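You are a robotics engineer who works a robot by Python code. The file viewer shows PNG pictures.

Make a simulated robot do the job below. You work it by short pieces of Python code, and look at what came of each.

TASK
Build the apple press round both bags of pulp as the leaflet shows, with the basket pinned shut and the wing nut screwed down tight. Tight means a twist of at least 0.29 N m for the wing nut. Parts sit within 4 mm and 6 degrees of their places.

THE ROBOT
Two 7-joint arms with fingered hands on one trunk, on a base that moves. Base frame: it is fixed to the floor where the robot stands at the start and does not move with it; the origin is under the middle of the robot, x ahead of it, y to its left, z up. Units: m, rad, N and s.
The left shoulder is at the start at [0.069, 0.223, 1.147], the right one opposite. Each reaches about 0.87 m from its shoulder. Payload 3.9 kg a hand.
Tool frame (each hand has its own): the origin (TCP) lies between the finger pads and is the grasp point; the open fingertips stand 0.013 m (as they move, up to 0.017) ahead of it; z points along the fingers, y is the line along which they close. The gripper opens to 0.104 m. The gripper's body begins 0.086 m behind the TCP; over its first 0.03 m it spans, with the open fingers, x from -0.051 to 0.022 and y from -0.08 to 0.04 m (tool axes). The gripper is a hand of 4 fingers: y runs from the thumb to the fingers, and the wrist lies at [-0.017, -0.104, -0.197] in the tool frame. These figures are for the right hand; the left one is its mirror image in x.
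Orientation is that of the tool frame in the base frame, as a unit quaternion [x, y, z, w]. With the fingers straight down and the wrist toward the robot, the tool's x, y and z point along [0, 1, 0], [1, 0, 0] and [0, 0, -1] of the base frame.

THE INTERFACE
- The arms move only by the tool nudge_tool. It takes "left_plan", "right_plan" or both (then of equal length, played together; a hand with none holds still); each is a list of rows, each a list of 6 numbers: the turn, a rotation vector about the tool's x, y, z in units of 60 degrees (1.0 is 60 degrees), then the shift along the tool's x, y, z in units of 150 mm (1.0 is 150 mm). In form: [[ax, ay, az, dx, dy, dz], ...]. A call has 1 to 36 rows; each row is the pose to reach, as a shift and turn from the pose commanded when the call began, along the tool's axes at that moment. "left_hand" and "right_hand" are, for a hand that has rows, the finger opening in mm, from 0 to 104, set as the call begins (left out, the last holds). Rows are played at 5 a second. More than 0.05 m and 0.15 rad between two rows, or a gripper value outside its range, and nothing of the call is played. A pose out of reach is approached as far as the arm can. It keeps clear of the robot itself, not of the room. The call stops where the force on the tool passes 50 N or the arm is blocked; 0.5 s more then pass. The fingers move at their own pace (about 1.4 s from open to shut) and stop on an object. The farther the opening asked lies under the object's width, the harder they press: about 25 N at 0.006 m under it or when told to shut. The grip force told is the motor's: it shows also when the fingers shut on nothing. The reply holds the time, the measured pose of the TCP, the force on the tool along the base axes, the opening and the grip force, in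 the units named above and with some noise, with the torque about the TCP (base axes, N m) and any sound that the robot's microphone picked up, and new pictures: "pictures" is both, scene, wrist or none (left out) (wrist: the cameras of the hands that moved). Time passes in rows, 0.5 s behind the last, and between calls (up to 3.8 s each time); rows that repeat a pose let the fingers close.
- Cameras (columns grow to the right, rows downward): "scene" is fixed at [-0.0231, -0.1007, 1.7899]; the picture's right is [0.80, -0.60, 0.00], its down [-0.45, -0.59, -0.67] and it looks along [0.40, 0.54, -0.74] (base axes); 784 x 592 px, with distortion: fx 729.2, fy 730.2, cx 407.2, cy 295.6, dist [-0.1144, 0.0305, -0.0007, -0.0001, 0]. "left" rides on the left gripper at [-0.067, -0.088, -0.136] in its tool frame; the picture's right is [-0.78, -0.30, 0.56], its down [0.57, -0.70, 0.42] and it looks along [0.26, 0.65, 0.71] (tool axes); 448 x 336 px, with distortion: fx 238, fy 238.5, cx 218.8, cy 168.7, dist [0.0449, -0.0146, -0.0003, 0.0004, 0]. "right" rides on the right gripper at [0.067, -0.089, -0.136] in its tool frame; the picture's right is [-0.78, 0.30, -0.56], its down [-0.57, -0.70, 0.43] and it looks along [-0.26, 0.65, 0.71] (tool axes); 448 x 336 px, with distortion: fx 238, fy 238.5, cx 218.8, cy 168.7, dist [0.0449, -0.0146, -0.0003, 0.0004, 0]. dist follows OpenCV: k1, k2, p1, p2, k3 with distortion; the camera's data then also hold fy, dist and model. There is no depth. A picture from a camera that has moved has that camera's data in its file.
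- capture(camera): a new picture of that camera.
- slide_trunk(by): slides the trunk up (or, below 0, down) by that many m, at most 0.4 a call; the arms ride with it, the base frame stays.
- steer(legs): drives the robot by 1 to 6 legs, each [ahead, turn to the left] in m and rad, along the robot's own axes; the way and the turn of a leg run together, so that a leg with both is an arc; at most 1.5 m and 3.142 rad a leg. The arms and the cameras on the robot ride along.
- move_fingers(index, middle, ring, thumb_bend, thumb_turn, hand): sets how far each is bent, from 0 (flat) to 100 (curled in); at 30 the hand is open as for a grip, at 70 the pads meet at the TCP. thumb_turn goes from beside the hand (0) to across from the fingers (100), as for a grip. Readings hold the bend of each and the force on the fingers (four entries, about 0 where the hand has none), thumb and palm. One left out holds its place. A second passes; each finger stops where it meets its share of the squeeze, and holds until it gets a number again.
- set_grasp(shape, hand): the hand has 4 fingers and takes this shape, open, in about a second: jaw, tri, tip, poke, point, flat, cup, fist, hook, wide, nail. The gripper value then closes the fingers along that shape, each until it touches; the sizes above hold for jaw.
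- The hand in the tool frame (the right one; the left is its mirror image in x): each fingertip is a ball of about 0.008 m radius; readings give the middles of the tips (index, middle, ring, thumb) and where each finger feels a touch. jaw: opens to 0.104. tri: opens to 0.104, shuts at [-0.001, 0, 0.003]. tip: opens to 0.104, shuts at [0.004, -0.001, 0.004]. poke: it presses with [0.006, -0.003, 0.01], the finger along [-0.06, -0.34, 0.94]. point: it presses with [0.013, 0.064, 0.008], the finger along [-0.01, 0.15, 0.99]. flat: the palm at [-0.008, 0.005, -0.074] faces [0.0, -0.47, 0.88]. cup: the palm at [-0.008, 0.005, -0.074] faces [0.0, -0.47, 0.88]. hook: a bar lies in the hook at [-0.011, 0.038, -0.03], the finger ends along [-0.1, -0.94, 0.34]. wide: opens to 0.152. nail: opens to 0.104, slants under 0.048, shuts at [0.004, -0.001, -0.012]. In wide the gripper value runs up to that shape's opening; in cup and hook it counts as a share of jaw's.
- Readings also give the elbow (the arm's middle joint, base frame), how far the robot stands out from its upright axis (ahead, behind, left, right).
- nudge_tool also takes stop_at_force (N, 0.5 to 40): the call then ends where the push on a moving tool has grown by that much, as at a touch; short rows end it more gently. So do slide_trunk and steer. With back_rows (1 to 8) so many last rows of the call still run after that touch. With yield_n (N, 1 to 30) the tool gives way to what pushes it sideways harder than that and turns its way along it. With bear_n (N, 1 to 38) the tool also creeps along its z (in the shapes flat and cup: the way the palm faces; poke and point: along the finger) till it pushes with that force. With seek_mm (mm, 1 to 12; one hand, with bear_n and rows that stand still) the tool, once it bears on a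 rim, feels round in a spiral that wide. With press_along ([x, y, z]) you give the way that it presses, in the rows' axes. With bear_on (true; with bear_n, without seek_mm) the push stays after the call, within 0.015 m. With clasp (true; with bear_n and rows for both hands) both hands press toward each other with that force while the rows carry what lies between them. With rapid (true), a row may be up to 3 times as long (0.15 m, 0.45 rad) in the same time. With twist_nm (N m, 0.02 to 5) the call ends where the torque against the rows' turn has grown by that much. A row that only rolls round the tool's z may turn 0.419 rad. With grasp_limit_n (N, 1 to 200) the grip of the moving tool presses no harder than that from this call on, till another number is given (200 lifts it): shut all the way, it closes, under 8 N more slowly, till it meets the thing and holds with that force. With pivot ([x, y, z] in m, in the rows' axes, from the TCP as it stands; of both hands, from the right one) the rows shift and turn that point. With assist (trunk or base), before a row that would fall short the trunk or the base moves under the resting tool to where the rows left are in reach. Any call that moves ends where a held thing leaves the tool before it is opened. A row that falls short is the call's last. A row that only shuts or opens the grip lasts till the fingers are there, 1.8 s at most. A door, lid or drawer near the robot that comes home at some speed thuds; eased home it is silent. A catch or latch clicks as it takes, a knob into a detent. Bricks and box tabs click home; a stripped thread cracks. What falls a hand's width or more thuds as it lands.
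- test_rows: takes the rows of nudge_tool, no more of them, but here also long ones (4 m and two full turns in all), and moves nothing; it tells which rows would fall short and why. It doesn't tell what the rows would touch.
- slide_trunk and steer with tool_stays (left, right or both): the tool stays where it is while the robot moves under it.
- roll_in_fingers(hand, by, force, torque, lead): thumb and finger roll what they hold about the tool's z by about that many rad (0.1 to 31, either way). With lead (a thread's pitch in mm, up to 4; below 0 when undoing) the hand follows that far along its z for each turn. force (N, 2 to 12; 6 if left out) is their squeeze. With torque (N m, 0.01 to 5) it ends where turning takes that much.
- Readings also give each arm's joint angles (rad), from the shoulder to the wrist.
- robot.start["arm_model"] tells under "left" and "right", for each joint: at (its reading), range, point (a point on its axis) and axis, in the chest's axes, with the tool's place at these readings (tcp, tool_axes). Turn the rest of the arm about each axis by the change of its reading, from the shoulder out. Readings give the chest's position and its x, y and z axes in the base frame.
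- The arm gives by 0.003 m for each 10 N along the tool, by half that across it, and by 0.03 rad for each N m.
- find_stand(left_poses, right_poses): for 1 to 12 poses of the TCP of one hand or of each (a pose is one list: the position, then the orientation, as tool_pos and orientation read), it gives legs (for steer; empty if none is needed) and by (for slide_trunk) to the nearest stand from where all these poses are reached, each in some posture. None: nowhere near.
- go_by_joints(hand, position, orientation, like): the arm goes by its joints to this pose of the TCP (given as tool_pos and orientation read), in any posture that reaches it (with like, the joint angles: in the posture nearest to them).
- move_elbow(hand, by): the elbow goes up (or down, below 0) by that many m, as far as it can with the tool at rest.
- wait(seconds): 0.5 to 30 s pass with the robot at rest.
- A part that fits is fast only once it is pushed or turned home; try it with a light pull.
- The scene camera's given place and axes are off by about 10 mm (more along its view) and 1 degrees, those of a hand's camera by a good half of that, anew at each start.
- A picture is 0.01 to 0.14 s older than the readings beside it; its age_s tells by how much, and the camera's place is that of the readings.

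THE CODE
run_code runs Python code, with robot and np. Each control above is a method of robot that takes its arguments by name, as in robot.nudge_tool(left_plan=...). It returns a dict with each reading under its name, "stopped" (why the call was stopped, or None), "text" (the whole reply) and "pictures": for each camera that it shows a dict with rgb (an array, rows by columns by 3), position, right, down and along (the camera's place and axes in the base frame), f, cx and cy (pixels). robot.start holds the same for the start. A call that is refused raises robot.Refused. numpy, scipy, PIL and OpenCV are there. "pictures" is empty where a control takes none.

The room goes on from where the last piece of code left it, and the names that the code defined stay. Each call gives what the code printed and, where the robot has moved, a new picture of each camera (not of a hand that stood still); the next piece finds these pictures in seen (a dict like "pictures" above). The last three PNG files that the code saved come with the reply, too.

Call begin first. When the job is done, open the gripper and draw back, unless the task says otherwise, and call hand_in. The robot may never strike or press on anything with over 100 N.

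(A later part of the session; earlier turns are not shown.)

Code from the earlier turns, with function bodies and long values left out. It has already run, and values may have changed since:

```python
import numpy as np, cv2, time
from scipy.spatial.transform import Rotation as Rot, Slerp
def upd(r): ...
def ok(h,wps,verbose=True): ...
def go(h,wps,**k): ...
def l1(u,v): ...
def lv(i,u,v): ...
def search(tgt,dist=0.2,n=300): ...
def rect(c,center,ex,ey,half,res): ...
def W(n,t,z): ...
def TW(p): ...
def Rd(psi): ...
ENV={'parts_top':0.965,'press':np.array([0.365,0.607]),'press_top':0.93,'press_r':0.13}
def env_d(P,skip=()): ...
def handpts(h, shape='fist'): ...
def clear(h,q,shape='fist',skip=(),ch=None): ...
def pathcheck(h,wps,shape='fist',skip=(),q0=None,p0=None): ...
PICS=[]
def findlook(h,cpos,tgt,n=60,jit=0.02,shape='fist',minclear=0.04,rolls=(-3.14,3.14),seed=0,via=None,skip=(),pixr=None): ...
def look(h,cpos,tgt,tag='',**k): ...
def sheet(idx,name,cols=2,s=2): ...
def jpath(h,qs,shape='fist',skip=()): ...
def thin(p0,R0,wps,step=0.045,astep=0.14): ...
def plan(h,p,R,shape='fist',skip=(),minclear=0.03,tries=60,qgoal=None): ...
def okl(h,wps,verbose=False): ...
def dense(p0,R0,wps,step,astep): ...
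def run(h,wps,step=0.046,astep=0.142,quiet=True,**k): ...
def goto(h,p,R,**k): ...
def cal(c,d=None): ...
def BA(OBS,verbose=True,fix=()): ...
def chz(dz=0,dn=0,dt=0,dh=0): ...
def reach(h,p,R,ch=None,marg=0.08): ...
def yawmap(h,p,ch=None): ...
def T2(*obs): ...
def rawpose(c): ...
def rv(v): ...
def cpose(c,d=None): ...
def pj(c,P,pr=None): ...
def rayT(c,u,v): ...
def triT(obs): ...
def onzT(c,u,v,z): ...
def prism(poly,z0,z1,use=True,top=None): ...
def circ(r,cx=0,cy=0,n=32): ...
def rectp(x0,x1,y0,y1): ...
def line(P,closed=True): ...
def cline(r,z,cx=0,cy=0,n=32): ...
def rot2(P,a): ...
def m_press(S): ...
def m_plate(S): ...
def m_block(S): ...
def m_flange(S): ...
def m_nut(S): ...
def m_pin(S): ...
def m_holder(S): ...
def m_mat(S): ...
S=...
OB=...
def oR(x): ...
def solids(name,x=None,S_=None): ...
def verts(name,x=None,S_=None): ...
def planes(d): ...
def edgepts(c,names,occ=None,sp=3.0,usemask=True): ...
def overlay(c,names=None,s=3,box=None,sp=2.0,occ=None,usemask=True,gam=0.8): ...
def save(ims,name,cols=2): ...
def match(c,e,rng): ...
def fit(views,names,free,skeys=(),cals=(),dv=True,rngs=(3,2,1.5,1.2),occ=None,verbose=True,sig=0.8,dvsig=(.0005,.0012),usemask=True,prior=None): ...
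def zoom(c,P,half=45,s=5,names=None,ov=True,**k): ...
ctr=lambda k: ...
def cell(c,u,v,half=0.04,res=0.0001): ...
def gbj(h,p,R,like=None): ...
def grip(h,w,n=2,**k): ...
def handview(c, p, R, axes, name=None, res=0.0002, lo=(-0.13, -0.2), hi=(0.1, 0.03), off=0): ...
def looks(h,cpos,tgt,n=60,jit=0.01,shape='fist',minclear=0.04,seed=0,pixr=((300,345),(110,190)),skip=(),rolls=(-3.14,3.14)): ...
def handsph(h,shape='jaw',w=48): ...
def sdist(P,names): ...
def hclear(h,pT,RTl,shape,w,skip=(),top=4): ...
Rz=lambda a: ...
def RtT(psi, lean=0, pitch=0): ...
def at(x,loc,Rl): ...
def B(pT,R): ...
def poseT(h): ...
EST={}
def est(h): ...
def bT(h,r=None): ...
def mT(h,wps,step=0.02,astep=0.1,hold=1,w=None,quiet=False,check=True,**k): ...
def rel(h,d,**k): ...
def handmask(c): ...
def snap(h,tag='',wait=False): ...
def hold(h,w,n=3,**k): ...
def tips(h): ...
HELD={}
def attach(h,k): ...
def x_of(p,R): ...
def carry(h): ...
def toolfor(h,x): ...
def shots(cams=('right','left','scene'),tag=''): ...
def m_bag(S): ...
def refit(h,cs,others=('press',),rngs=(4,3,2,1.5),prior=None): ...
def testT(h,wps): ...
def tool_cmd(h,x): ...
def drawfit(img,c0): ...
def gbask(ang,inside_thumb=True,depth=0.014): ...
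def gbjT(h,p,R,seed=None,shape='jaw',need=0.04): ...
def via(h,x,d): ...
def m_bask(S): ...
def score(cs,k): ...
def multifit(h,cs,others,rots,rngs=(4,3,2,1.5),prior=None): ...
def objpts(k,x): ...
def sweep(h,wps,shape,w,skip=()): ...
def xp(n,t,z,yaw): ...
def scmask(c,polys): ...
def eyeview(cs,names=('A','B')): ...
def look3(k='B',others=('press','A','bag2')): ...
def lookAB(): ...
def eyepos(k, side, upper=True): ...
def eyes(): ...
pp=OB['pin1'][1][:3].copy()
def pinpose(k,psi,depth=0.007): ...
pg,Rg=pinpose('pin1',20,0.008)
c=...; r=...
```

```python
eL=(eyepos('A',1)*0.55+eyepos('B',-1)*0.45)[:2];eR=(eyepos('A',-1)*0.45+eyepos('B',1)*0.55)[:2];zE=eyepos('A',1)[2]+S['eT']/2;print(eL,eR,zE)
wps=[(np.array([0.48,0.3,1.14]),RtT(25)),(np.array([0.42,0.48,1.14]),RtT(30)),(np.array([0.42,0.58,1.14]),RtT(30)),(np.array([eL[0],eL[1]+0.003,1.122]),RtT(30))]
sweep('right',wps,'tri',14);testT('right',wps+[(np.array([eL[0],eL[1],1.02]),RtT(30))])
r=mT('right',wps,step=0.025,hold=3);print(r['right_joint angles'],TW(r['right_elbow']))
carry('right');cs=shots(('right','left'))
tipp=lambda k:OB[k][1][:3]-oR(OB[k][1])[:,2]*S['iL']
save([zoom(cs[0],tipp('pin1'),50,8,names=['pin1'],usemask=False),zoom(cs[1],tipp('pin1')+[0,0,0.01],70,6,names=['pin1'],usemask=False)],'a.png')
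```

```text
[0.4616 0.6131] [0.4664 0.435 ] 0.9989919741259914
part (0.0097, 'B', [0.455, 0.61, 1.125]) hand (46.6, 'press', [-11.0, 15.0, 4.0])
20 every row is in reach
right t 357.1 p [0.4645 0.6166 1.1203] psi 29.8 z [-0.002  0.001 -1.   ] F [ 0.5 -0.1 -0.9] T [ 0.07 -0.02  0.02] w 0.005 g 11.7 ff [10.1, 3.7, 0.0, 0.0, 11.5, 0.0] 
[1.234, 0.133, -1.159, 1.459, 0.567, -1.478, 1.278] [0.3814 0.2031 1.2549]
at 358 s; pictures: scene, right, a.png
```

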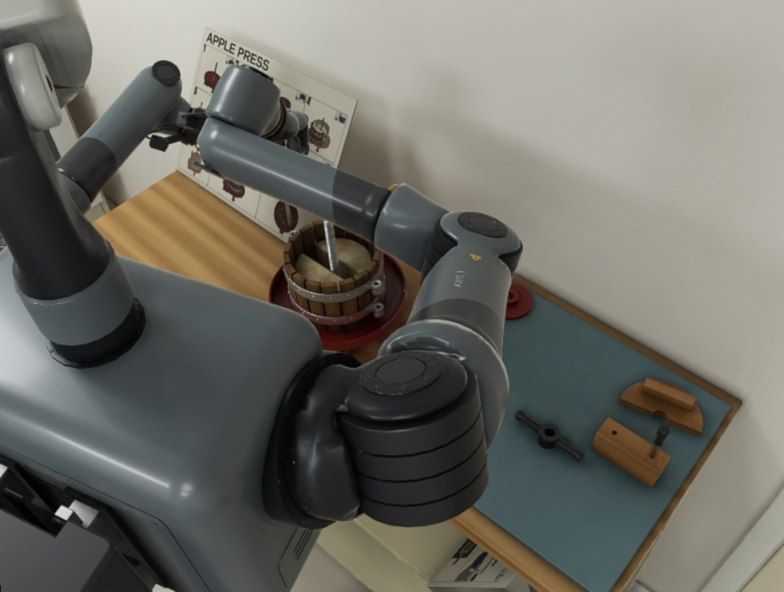

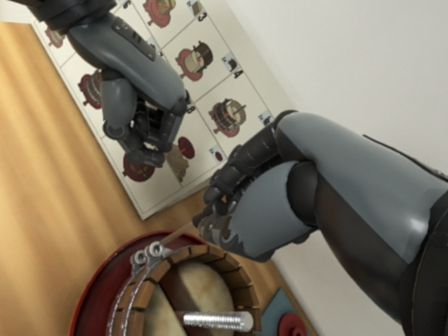

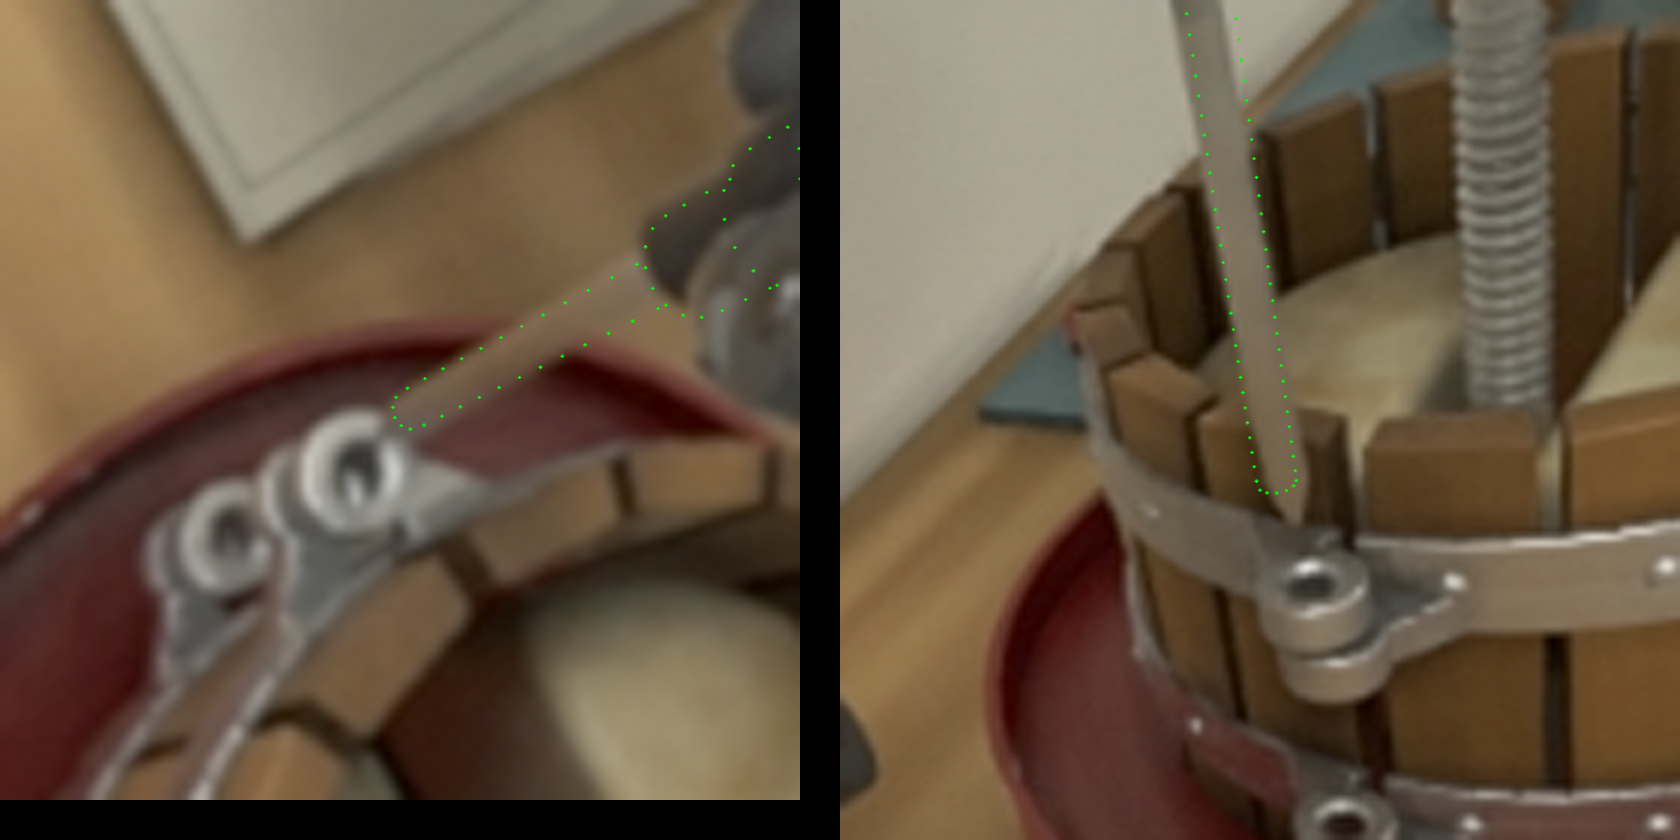

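```python
def m_pin(S):
    return [prism(circ(S['iR'],n=16),-S['iH1'],0),prism(circ(S['iR2'],n=16),-S['iH2'],-S['iH1']),prism(circ(S['iR3'],n=12),-S['iL']+0.006,-S['iH2']),prism(circ(0.0007,n=12),-S['iL'],-S['iL']+0.006,top=circ(S['iR3'],n=12))]
OB['pin1'][0]=OB['pin2'][0]=m_pin;S['iL']=0.1115
def pinfit(k,cs,sk=(),rngs=(3,2,1.5,1.2)):
    fit(cs,[k,'A','B','press'],{k:(0,1,2,4,5)},sk,rngs=rngs,prior=[.002,.002,.001,.1,.05,.05]);attach('right',k)
def pinrep(k,e):
    x=OB[k][1];a=oR(x)[:,2];t=tipp(k);print('tip rel eye',((t-[*e,zE])*1e3).round(1),'axis at eye',((t+a*(zE-t[2])/a[2]-[*e,zE])*1e3).round(1)[:2],'lean deg',np.degrees(a[:2]).round(1))
pinfit('pin1',cs,['iL']);pinrep('pin1',eL);print([(c['dv']*1e3).round(1) for c in cs],OB['pin1'][1][:3]-poseT('right')[0])
save([zoom(cs[0],tipp('pin1'),50,8,names=['pin1','A'],usemask=False),zoom(cs[1],tipp('pin1')+[0,0,0.01],70,6,names=['pin1','A'],usemask=False)],'a.png')
```

```text
n 2651 median|e| 0.32
  pin1 [0.4657 0.6178 1.1252] [ 9.5 -0.5  2.4] sd [0.29, 0.39, 0.27, 0.32, 0.24]
{'iL': 111.8}
tip rel eye [-0.5  3.7 14.5] axis at eye [-1.1  3.6] lean deg [2.4 0.5]
[array([ 0.1, -0.5, -0.6,  0.1,  0.9, -0.3]), array([ 0.3, -0.4,  0.7,  0.4,  0.1,  0.7])] [0.0012 0.001  0.0051]
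at 358 s; pictures: a.png
```

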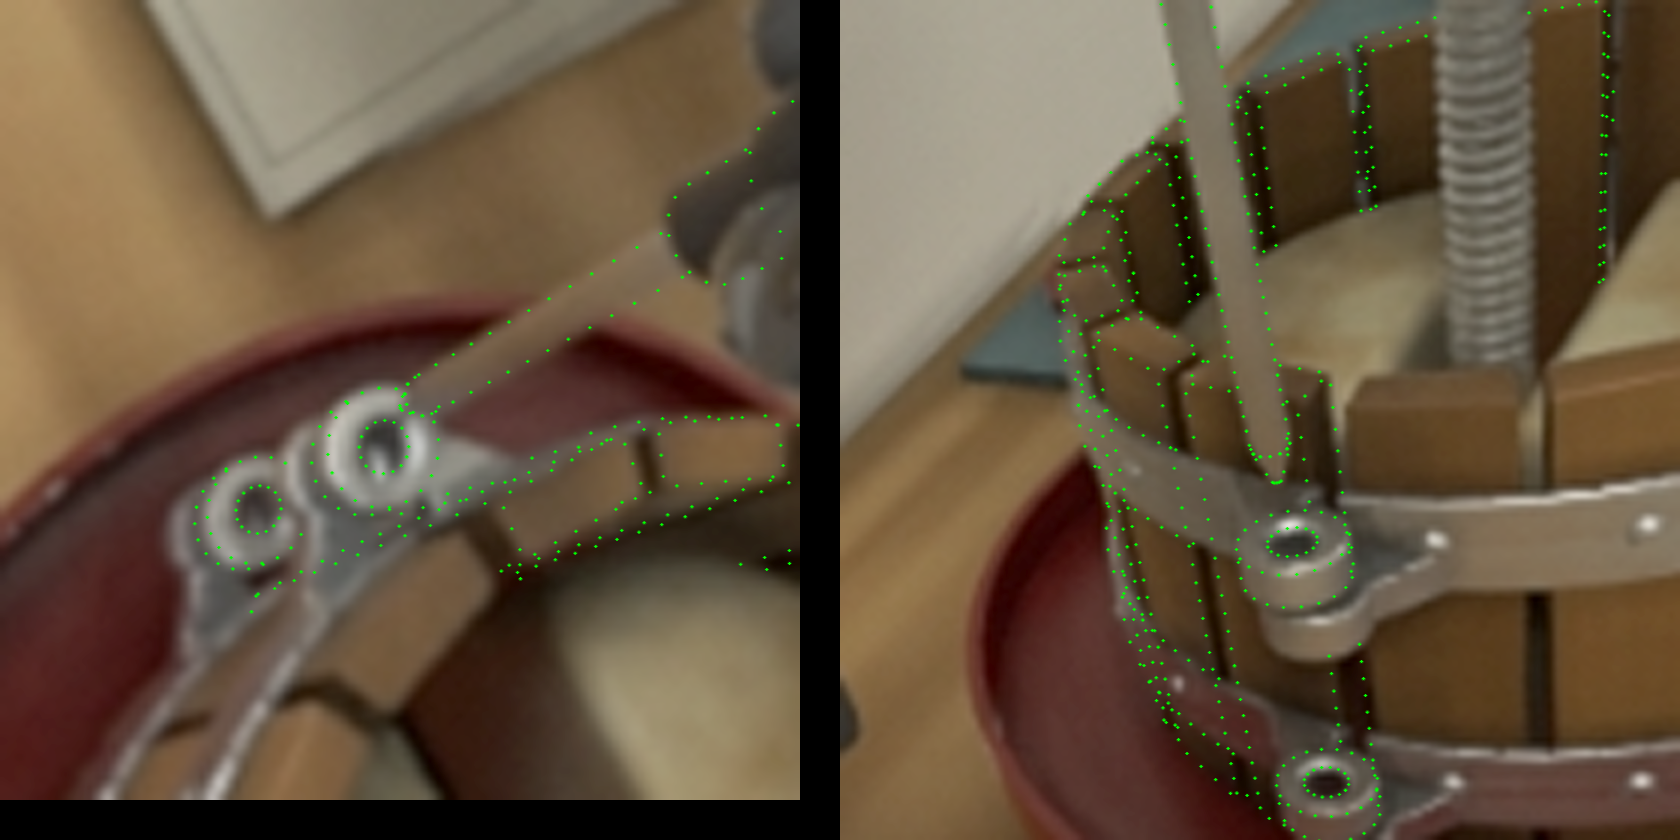

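```python
def pinx(k,e,tipz): return np.array([e[0],e[1],tipz+S['iL'],OB[k][1][3],0,0])
r=mT('right',[tool_cmd('right',pinx('pin1',eL,zE+0.010)),tool_cmd('right',pinx('pin1',eL,zE+0.004))],step=0.002,hold=3,stop_at_force=2.5)
def pinlook(k,e,cams=('right','left')):
    carry('right');cs=shots(cams);pinfit(k,cs);pinrep(k,e)
    save([zoom(c,[*e,zE-0.01],*((45,8) if c['cam']=='right' else (60,6) if c['cam']=='left' else (30,12)),names=[k],usemask=False) for c in cs],'a.png',3);return cs
cs=pinlook('pin1',eL)
```

```text
right t 359.8 p [0.4589 0.6108 1.111 ] psi 29.7 z [ 0.04   0.003 -0.999] F [-0.  -0.6 -0.8] T [ 0.03  0.   -0.02] w 0.0042 g 12.0 ff [10.7, 2.7, 0.1, 0.1, 11.5, 0.1] 
n 2637 median|e| 0.33
  pin1 [0.4594 0.613  1.116 ] [9.3 1.  1.1] sd [0.28, 0.39, 0.25, 0.31, 0.22]
tip rel eye [-4.4  1.9  5.3] axis at eye [-4.5  2. ] lean deg [ 1.1 -1. ]
at 360 s; pictures: scene, right, a.png
```

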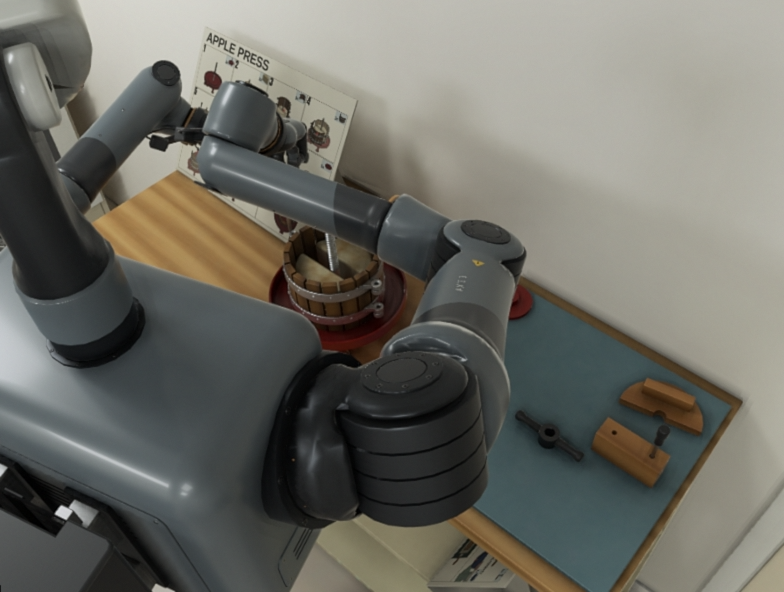

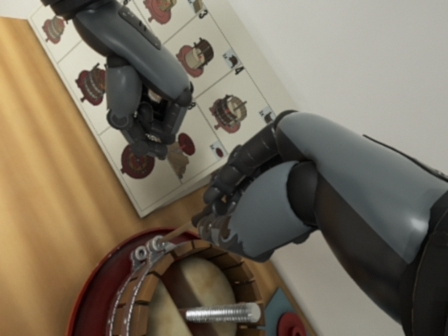

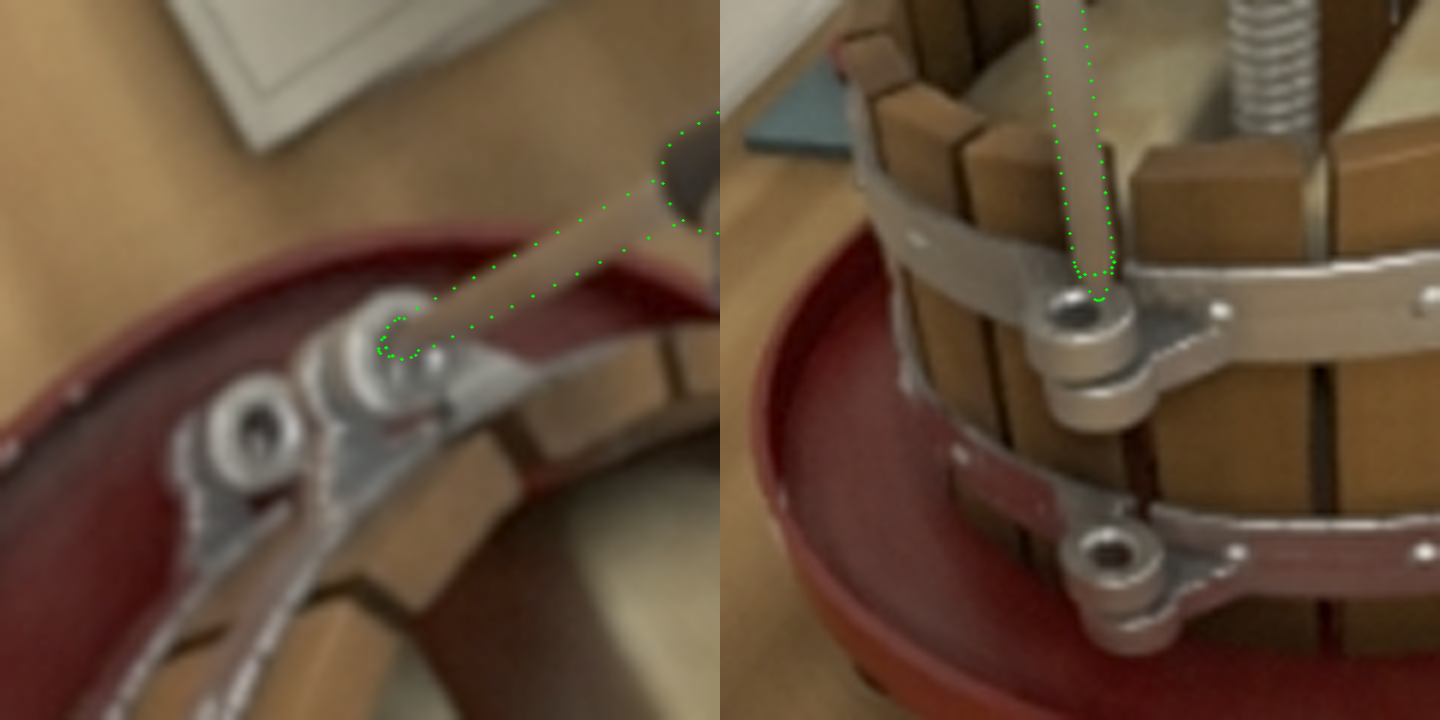

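```python
def inhand(k):
    _,lp,lR=HELD['right'];print('in hand: top',(lp*1e3).round(1),'tip',((lp-lR.apply([0,0,S['iL']]))*1e3).round(1))
inhand('pin1')
r=mT('right',[tool_cmd('right',pinx('pin1',eL,zE+0.004))],step=0.001,hold=3,stop_at_force=2.5);tips('right')
cs=pinlook('pin1',eL);inhand('pin1')
```

```text
in hand: top [ 1.5  1.7 -4.9] tip [  6.3  -3.3 106.6]
right t 361.7 p [0.4598 0.6105 1.11  ] psi 29.8 z [ 0.061 -0.012 -0.998] F [0.  0.1 0.6] T [-0.02 -0.01  0.02] w 0.0044 g 11.8 ff [9.9, 3.2, 0.0, 0.1, 10.8, 0.0] 
tips [[8.2, 12.8, 3.6], [-11.6, 6.9, 4.5], [-30.3, -4.1, -65.0], [0.7, -11.9, 3.0]] [66.0, 70.0, 100.0, 67.0, 100.0] {'right_touch': [[0.0065, 0.0081, 0.0038], [-0.0063, 0.0045, 0.0038], None, [0.0003, -0.006, 0.003]]}
n 2642 median|e| 0.33
  pin1 [0.4612 0.6123 1.1148] [ 9.4 -0.4 -0.5] sd [0.29, 0.39, 0.23, 0.33, 0.23]
tip rel eye [ 0.5 -1.6  4. ] axis at eye [ 0.6 -1.6] lean deg [-0.5  0.4]
in hand: top [ 0.7  2.2 -4.7] tip [  4.1  -2.5 106.9]
at 362 s; pictures: scene, a.png
```

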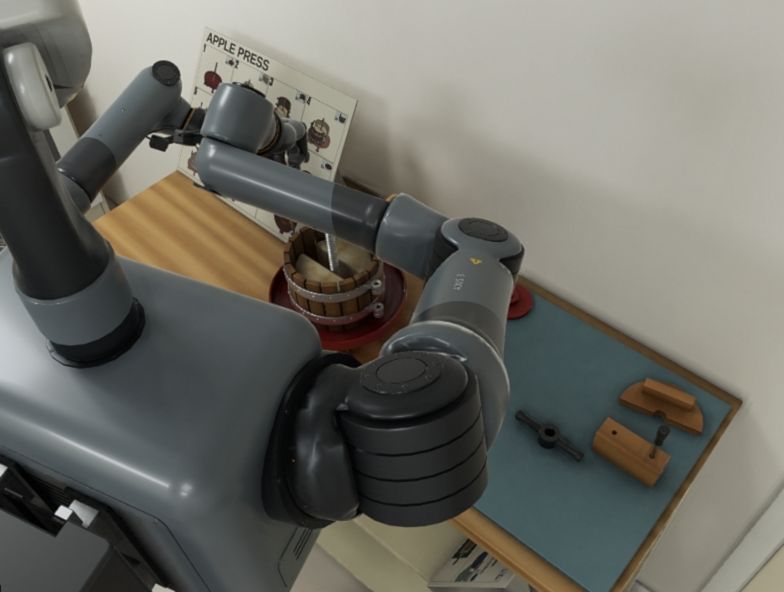

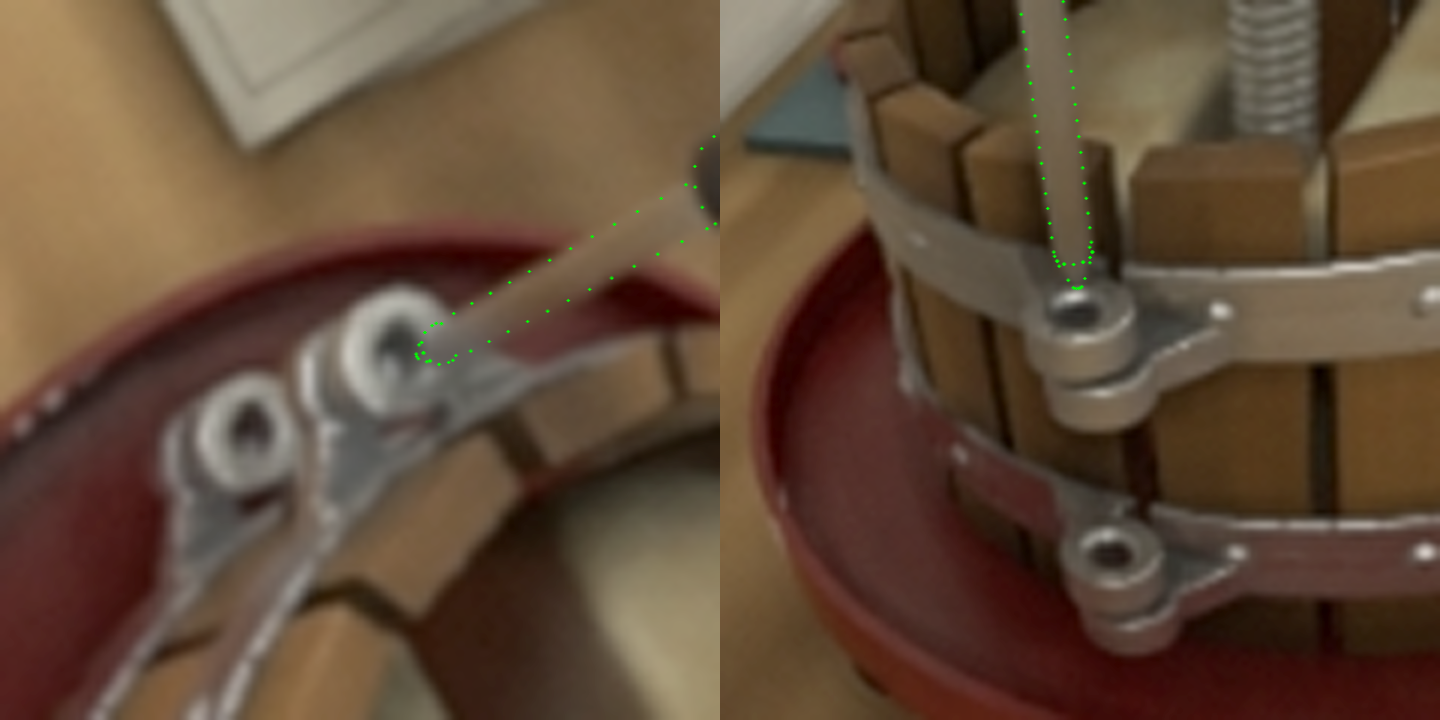

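```python
r=rel('right',[0,0.001,-0.001],step=0.001,hold=1,quiet=True)
r=rel('right',[0,0,-0.028],step=0.002,stop_at_force=3,hold=1);tips('right')
cs=pinlook('pin1',eL);inhand('pin1')
```

```text
right t 366.4 p [0.4603 0.6122 1.0808] psi 29.8 z [ 0.059 -0.011 -0.998] F [ 0.6 -0.7 -0.6] T [0.   0.02 0.03] w 0.0044 g 12.1 ff [9.9, 3.1, 0.0, 0.0, 10.7, 0.0] 
tips [[8.2, 12.8, 3.6], [-11.6, 6.9, 4.5], [-30.3, -4.1, -65.0], [0.7, -11.9, 3.0]] [66.0, 70.0, 100.0, 67.0, 100.0] {'right_touch': [[0.0062, 0.0084, 0.0034], [-0.0063, 0.0035, 0.0037], None, [0.0009, -0.0054, 0.0035]]}
n 2486 median|e| 0.35
  pin1 [0.4617 0.613  1.0856] [9.4 0.4 0.5] sd [0.42, 0.51, 0.36, 0.59, 0.44]
tip rel eye [ -0.8   0.7 -25.2] axis at eye [-0.6  0.5] lean deg [ 0.5 -0.4]
in hand: top [-0.1  1.9 -4.7] tip [  5.4  -3.6 106.8]
at 367 s; pictures: scene, right, a.png
```

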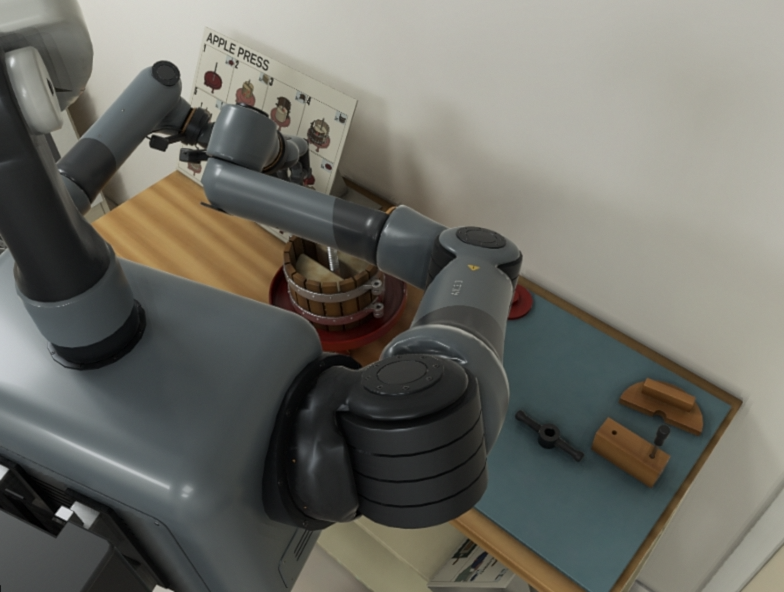

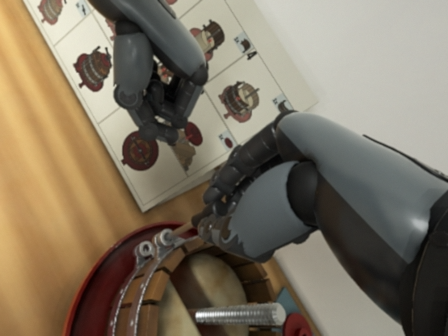

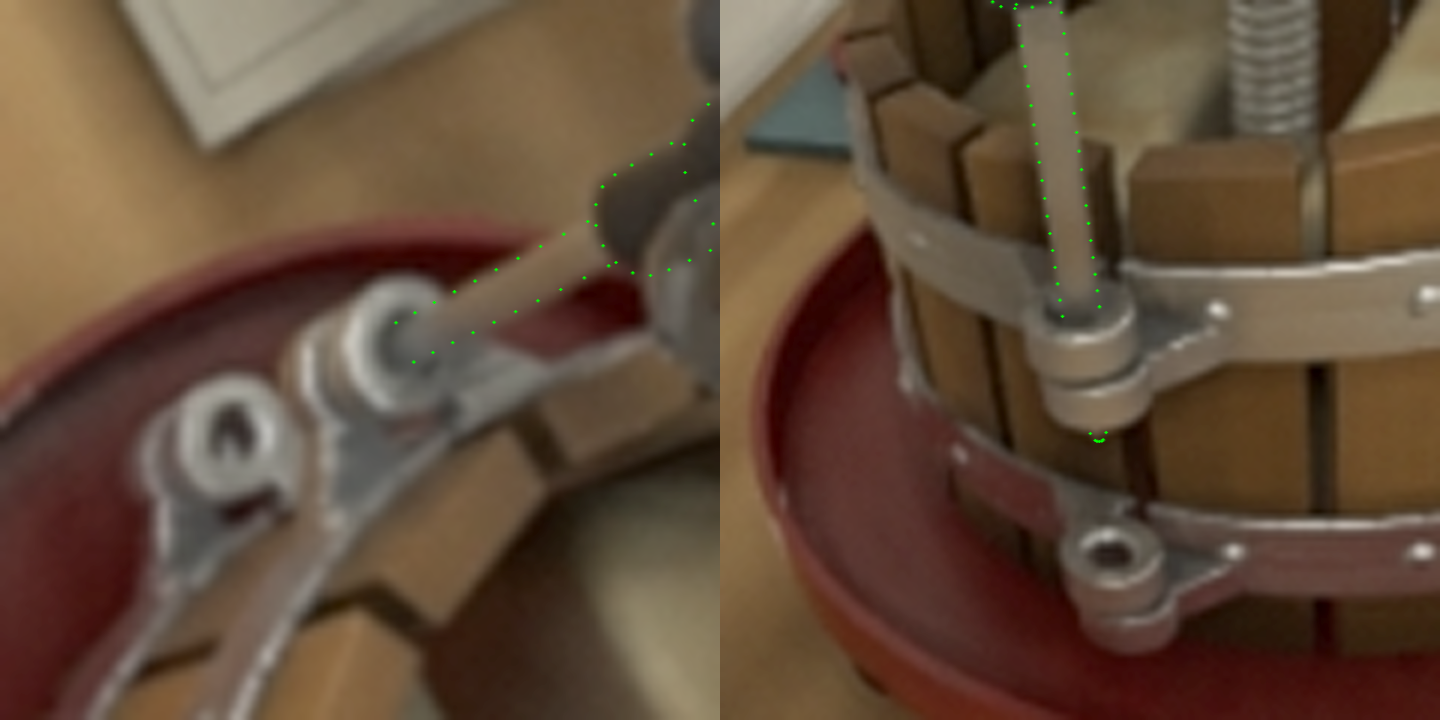

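```python
r=rel('right',[0.0003,0,-0.023],step=0.002,stop_at_force=3,hold=1)
cs=pinlook('pin1',eL)
```

```text
right t 369.7 p [0.4611 0.6121 1.0572] psi 29.7 z [ 0.061 -0.012 -0.998] F [-0.2 -0.4 -0.2] T [-0.03  0.01  0.  ] w 0.0044 g 12.1 ff [9.8, 3.4, 0.0, 0.1, 10.9, 0.0] 
n 2405 median|e| 0.35
  pin1 [0.4621 0.6139 1.0622] [9.4 0.1 0.9] sd [0.32, 0.37, 0.35, 0.36, 0.29]
tip rel eye [ -1.3   0.9 -48.6] axis at eye [-0.5  0.9] lean deg [ 0.9 -0.1]
at 370 s; pictures: scene, right, a.png
```

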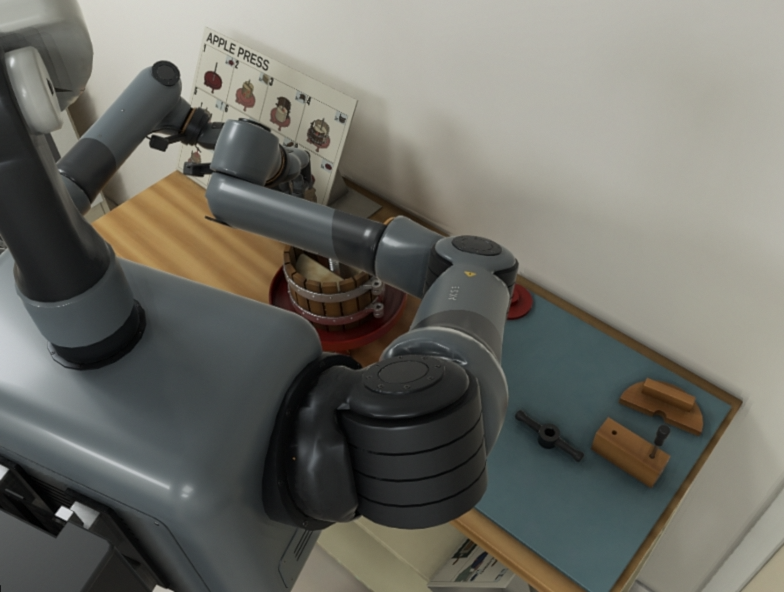

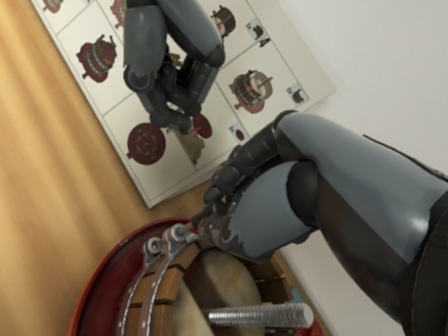

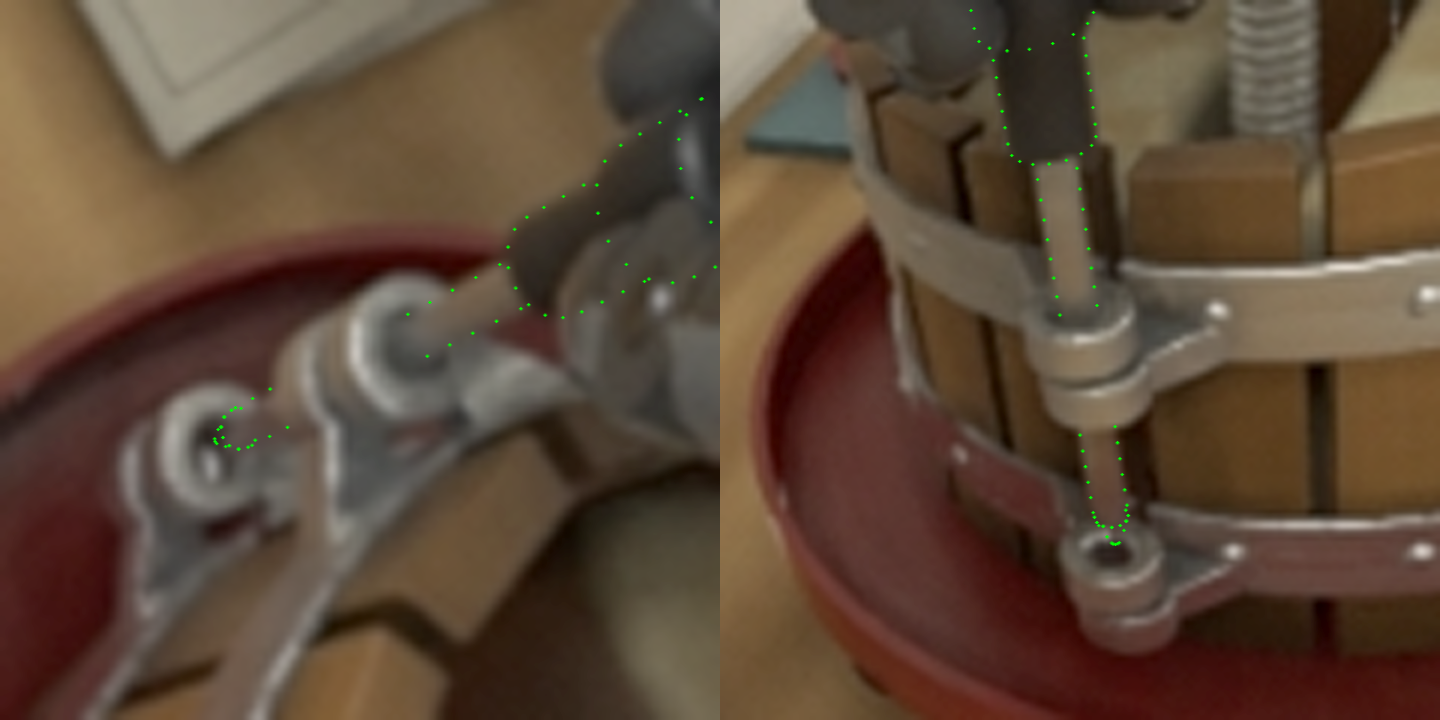

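```python
r=rel('right',[0.0008,-0.0004,-0.002],step=0.002,hold=0,quiet=True)
r=rel('right',[0,0,-0.032],step=0.0015,stop_at_force=3,hold=1);tips('right')
cs=pinlook('pin1',eL);print('head gap mm',(OB['pin1'][1][2]-S['iH2']-zE)*1e3)
```

```text
right t 375.9 p [0.4611 0.6126 1.0275] psi 29.7 z [ 0.061 -0.012 -0.998] F [1.2 0.5 0.1] T [-0.01 -0.02 -0.02] w 0.0041 g 12.0 ff [9.8, 3.2, 0.1, 0.0, 11.8, 0.0] STOP: stopped in row 23 (right hand): the force on the tool changed by as much as was asked; the commanded pose now lies on the row's line, as far along as the tool got
    ["stopped in row 23 (right hand): the force on the tool changed by as much as was asked; the commanded pose now lies on the row's line, as far along as the tool got"]
tips [[8.2, 12.8, 3.6], [-10.8, 7.1, 4.3], [-30.3, -4.1, -65.0], [1.3, -11.5, 3.0]] [66.0, 70.0, 100.0, 67.0, 100.0] {'right_touch': [[0.0062, 0.0075, 0.004], [-0.0065, 0.0043, 0.004], None, [0.0017, -0.0068, 0.0048]]}
n 2239 median|e| 0.38
  pin1 [0.4616 0.6135 1.0318] [9.4 1.  0.1] sd [0.49, 0.48, 0.46, 0.45, 0.46]
tip rel eye [ -0.2   2.4 -78.9] axis at eye [-0.1  1. ] lean deg [ 0.1 -1. ]
head gap mm 0.787008513354559
at 376 s; pictures: scene, right, a.png
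```

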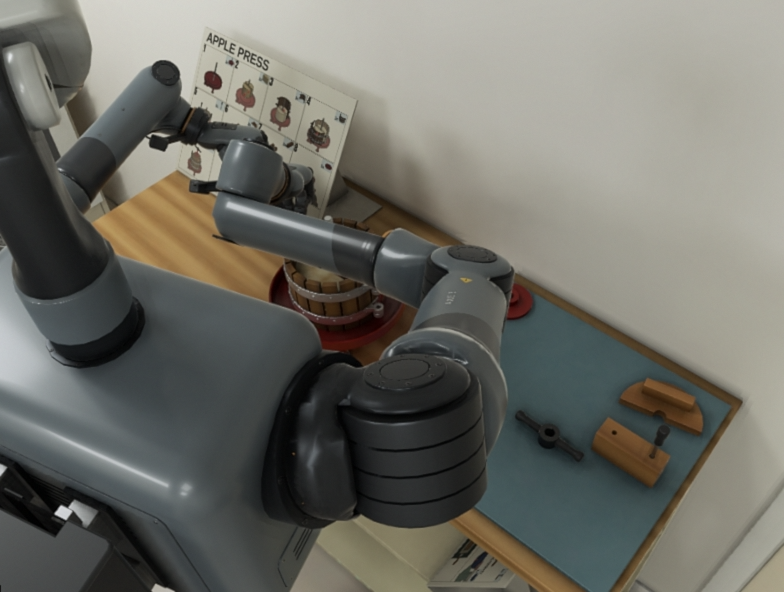

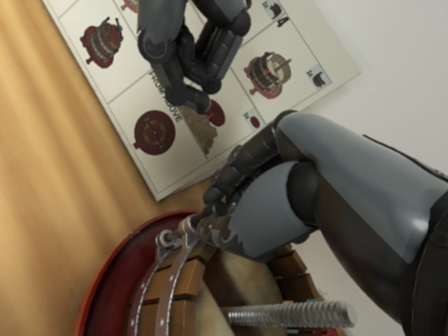

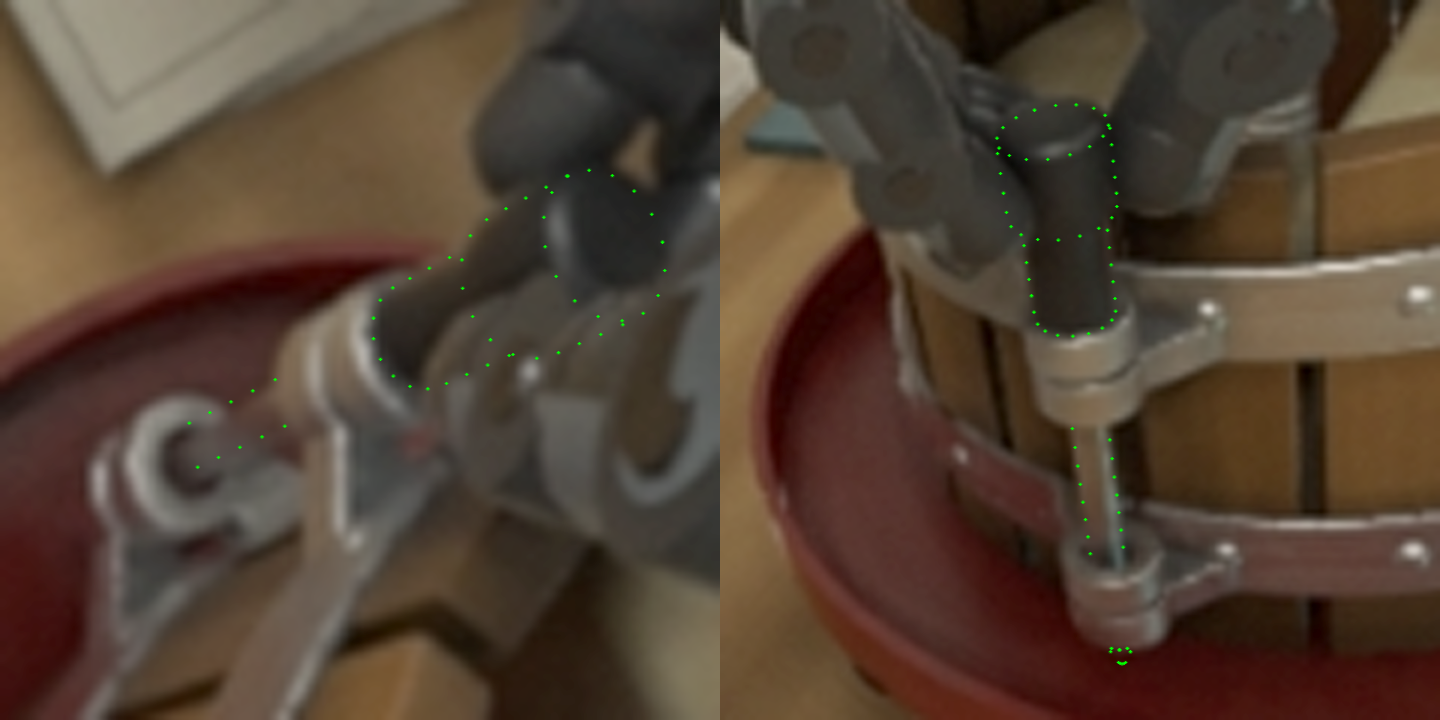

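```python
r=hold('right',24,n=4);tips('right')
r=rel('right',[0,0,0.03],step=0.005,quiet=True);HELD.pop('right')
r=rel('right',[-0.02,0,0.085],step=0.02,quiet=True)
r=mT('right',[(np.array([0.44,0.42,1.14]),RtT(25))],step=0.025,hold=2,w=30)
cs=shots()
OB['pin1'][1][4:]=0
fit(cs[:2],['A','B','press','pin1'],{'A':(0,1,3),'B':(0,1,3),'pin1':(0,1,2,4,5)},rngs=(2,1.5,1.2));eyes()
save([overlay(c,['A','B','pin1'],s=2,sp=4) for c in cs[:2]],'a.png')
```

```text
right t 378.5 p [0.4606 0.6127 1.0291] psi 29.7 z [ 0.059 -0.011 -0.998] F [-0.6  1.1  4. ] T [-0.07  0.1   0.  ] w 0.0234 g 0.0 ff [0.1, 0.0, 0.1, 0.1, 3.9, 0.0] 
tips [[9.2, 20.4, 4.2], [-10.7, 20.0, 3.0], [-30.5, -7.1, -53.2], [-0.8, -23.3, 3.0]] [60.0, 60.0, 95.0, 61.0, 100.0] {'right_touch': [None, None, None, [-0.0017, -0.0273, 0.0133]]}
right t 384.0 p [0.4414 0.4186 1.1389] psi 25.3 z [ 0.    -0.003 -1.   ] F [-0.2  0.6  0.3] T [-0.04  0.01  0.  ] w 0.0262 g 0.1 ff [0.0, 0.0, 0.0, 0.0, 0.0, 0.0] 
n 3115 median|e| 0.34
  A [0.4639 0.524  0.9111] [1.2 0.  0. ] sd [0.12, 0.12, 0.08]
  B [0.4642 0.5237 0.911 ] [-178.4    0.     0. ] sd [0.08, 0.1, 0.07]
  pin1 [0.4617 0.6136 1.0319] [ 9.4 -0.8 -0.6] sd [0.23, 0.3, 0.28, 0.77, 0.46]
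left A [0.4621 0.6131 0.9958] B-A upper [-0.3 -0.3 -9.7] lower [-0.3 -0.3 -9.7]
right A [0.4658 0.4349 0.9862] B-A upper [ 0.9 -0.3  9.5] lower [ 0.9 -0.3  9.5]
at 385 s; pictures: scene, right, a.png
```

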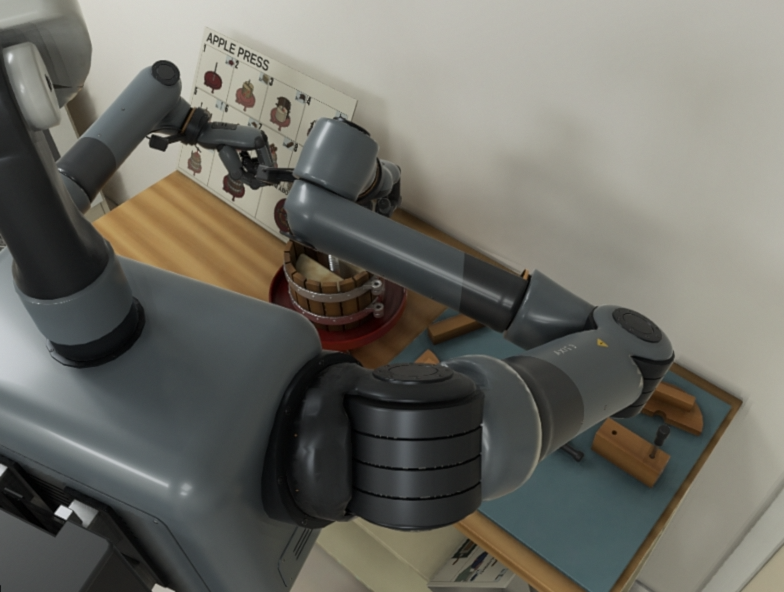

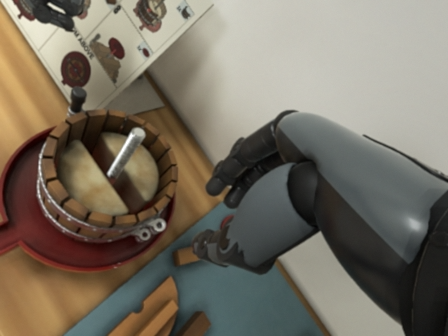

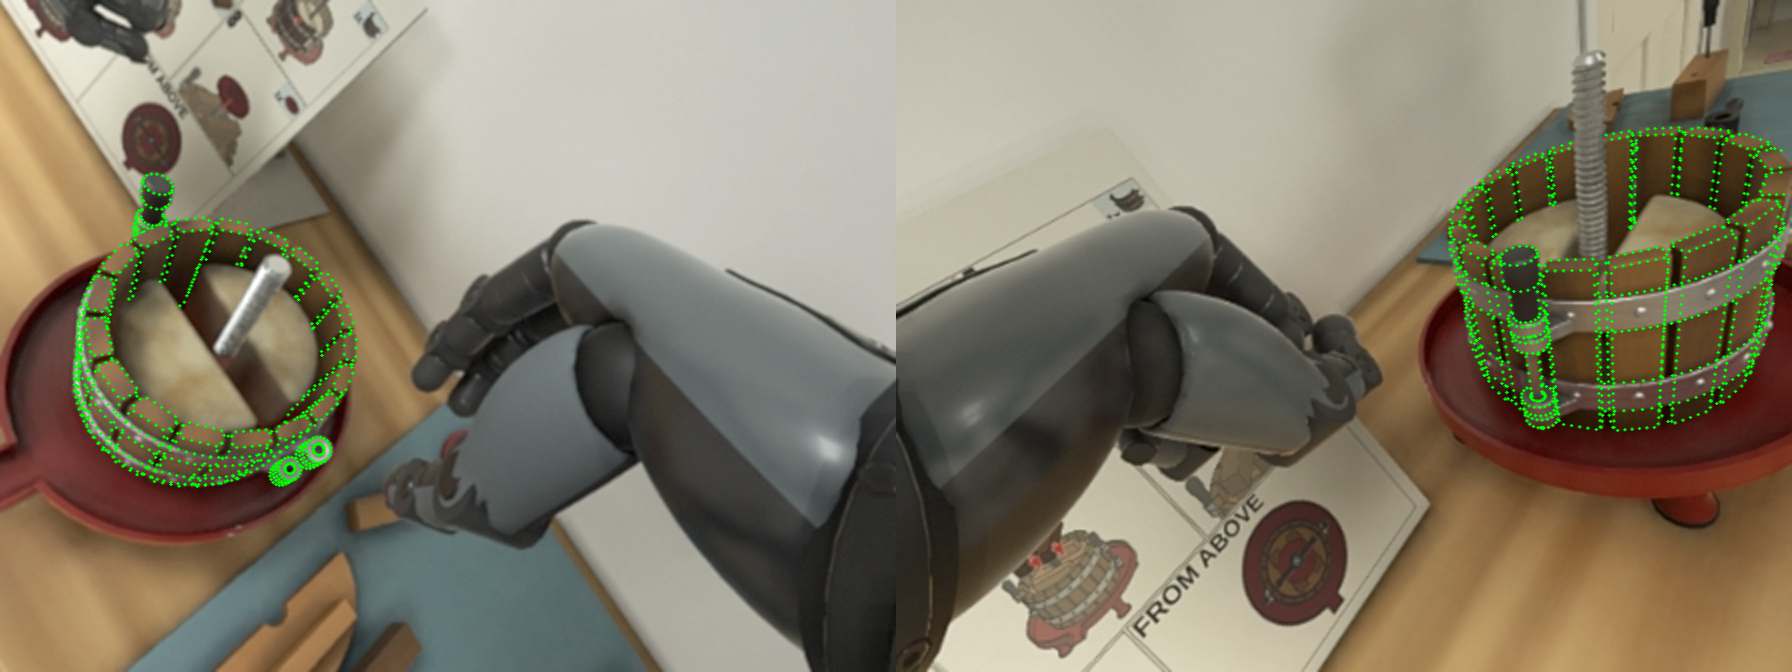

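```python
def settle(h,p,R,tol=0.0008,n=3):
    for i in range(n):
        pm,_=poseT(h);d=p-pm
        if np.abs(d).max()<tol:break
        pe,Re=est(h);mT(h,[(pe+d*0.8,Re)],hold=2,quiet=True,check=False)
    bT(h)
pg,Rg=pinpose('pin2',20,0.0075)
r=goto('right',*B(pg+[0,0,0.07],Rg),shape='jaw');EST.pop('right',None);upd(robot.wait(seconds=0.5));print(r['right_joint angles'])
r=mT('right',[(pg+[0,0,0.025],Rg)],hold=3,w=30,quiet=True)
r=mT('right',[(pg,Rg)],step=0.004,stop_at_force=3,hold=2)
if not r['stopped']:
    settle('right',pg,Rg);print(pg)
    r=hold('right',0,n=8,grasp_limit_n=12);tips('right');attach('right','pin2')
    r=rel('right',[0,0,0.05],step=0.005,stop_at_force=4,hold=2);tips('right')
```

```text
[-0.485, 0.852, 0.33, 2.3, 0.846, -1.178, 0.22]
right t 390.9 p [ 0.5261 -0.0192  0.9747] psi 19.8 z [-0.011 -0.001 -1.   ] F [-0.2 -0.4  0.8] T [-0.01  0.01 -0.04] w 0.0262 g 0.0 ff [0.0, 0.1, 0.0, 0.1, 0.0, 0.1] 
right t 393.1 p [ 0.5254 -0.0199  0.9781] psi 19.8 z [-0.011 -0.001 -1.   ] F [-0.1 -0.2 -1. ] T [-0.02  0.02  0.01] w 0.0262 g 0.0 ff [0.0, 0.1, 0.0, 0.0, 0.0, 0.1] 
[ 0.5253 -0.0186  0.9776]
right t 395.7 p [ 0.5255 -0.0197  0.9781] psi 19.8 z [-0.01   0.001 -1.   ] F [ 0.7 -0.1  0.5] T [ 0.03 -0.02  0.02] w 0.0085 g 11.9 ff [5.0, 6.2, 0.0, 0.1, 9.9, 0.0] 
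tips [[7.5, 10.1, 4.7], [-11.6, 13.0, 4.5], [-30.4, -5.0, -64.5], [0.0, -11.4, 1.7]] [69.0, 67.0, 100.0, 67.0, 100.0] {'right_touch': [[0.0019, 0.0065, 0.0049], [-0.0074, 0.0086, 0.0035], None, [-0.0007, -0.0048, 0.0035]]}
right t 398.3 p [ 0.5251 -0.0182  1.0299] psi 19.8 z [-0.011 -0.001 -1.   ] F [-0.9  0.1  0.5] T [ 0.    0.   -0.01] w 0.0079 g 12.5 ff [5.0, 6.5, 0.0, 0.1, 9.7, 0.0] 
tips [[7.5, 10.1, 4.7], [-11.1, 11.7, 4.3], [-30.2, -4.1, -64.4], [0.0, -11.4, 1.7]] [69.0, 67.0, 100.0, 67.0, 100.0] {'right_touch': [[0.0028, 0.0071, 0.0036], [-0.0073, 0.0072, 0.004], None, [-0.0004, -0.0045, 0.0035]]}
at 398 s; pictures: scene, right
```

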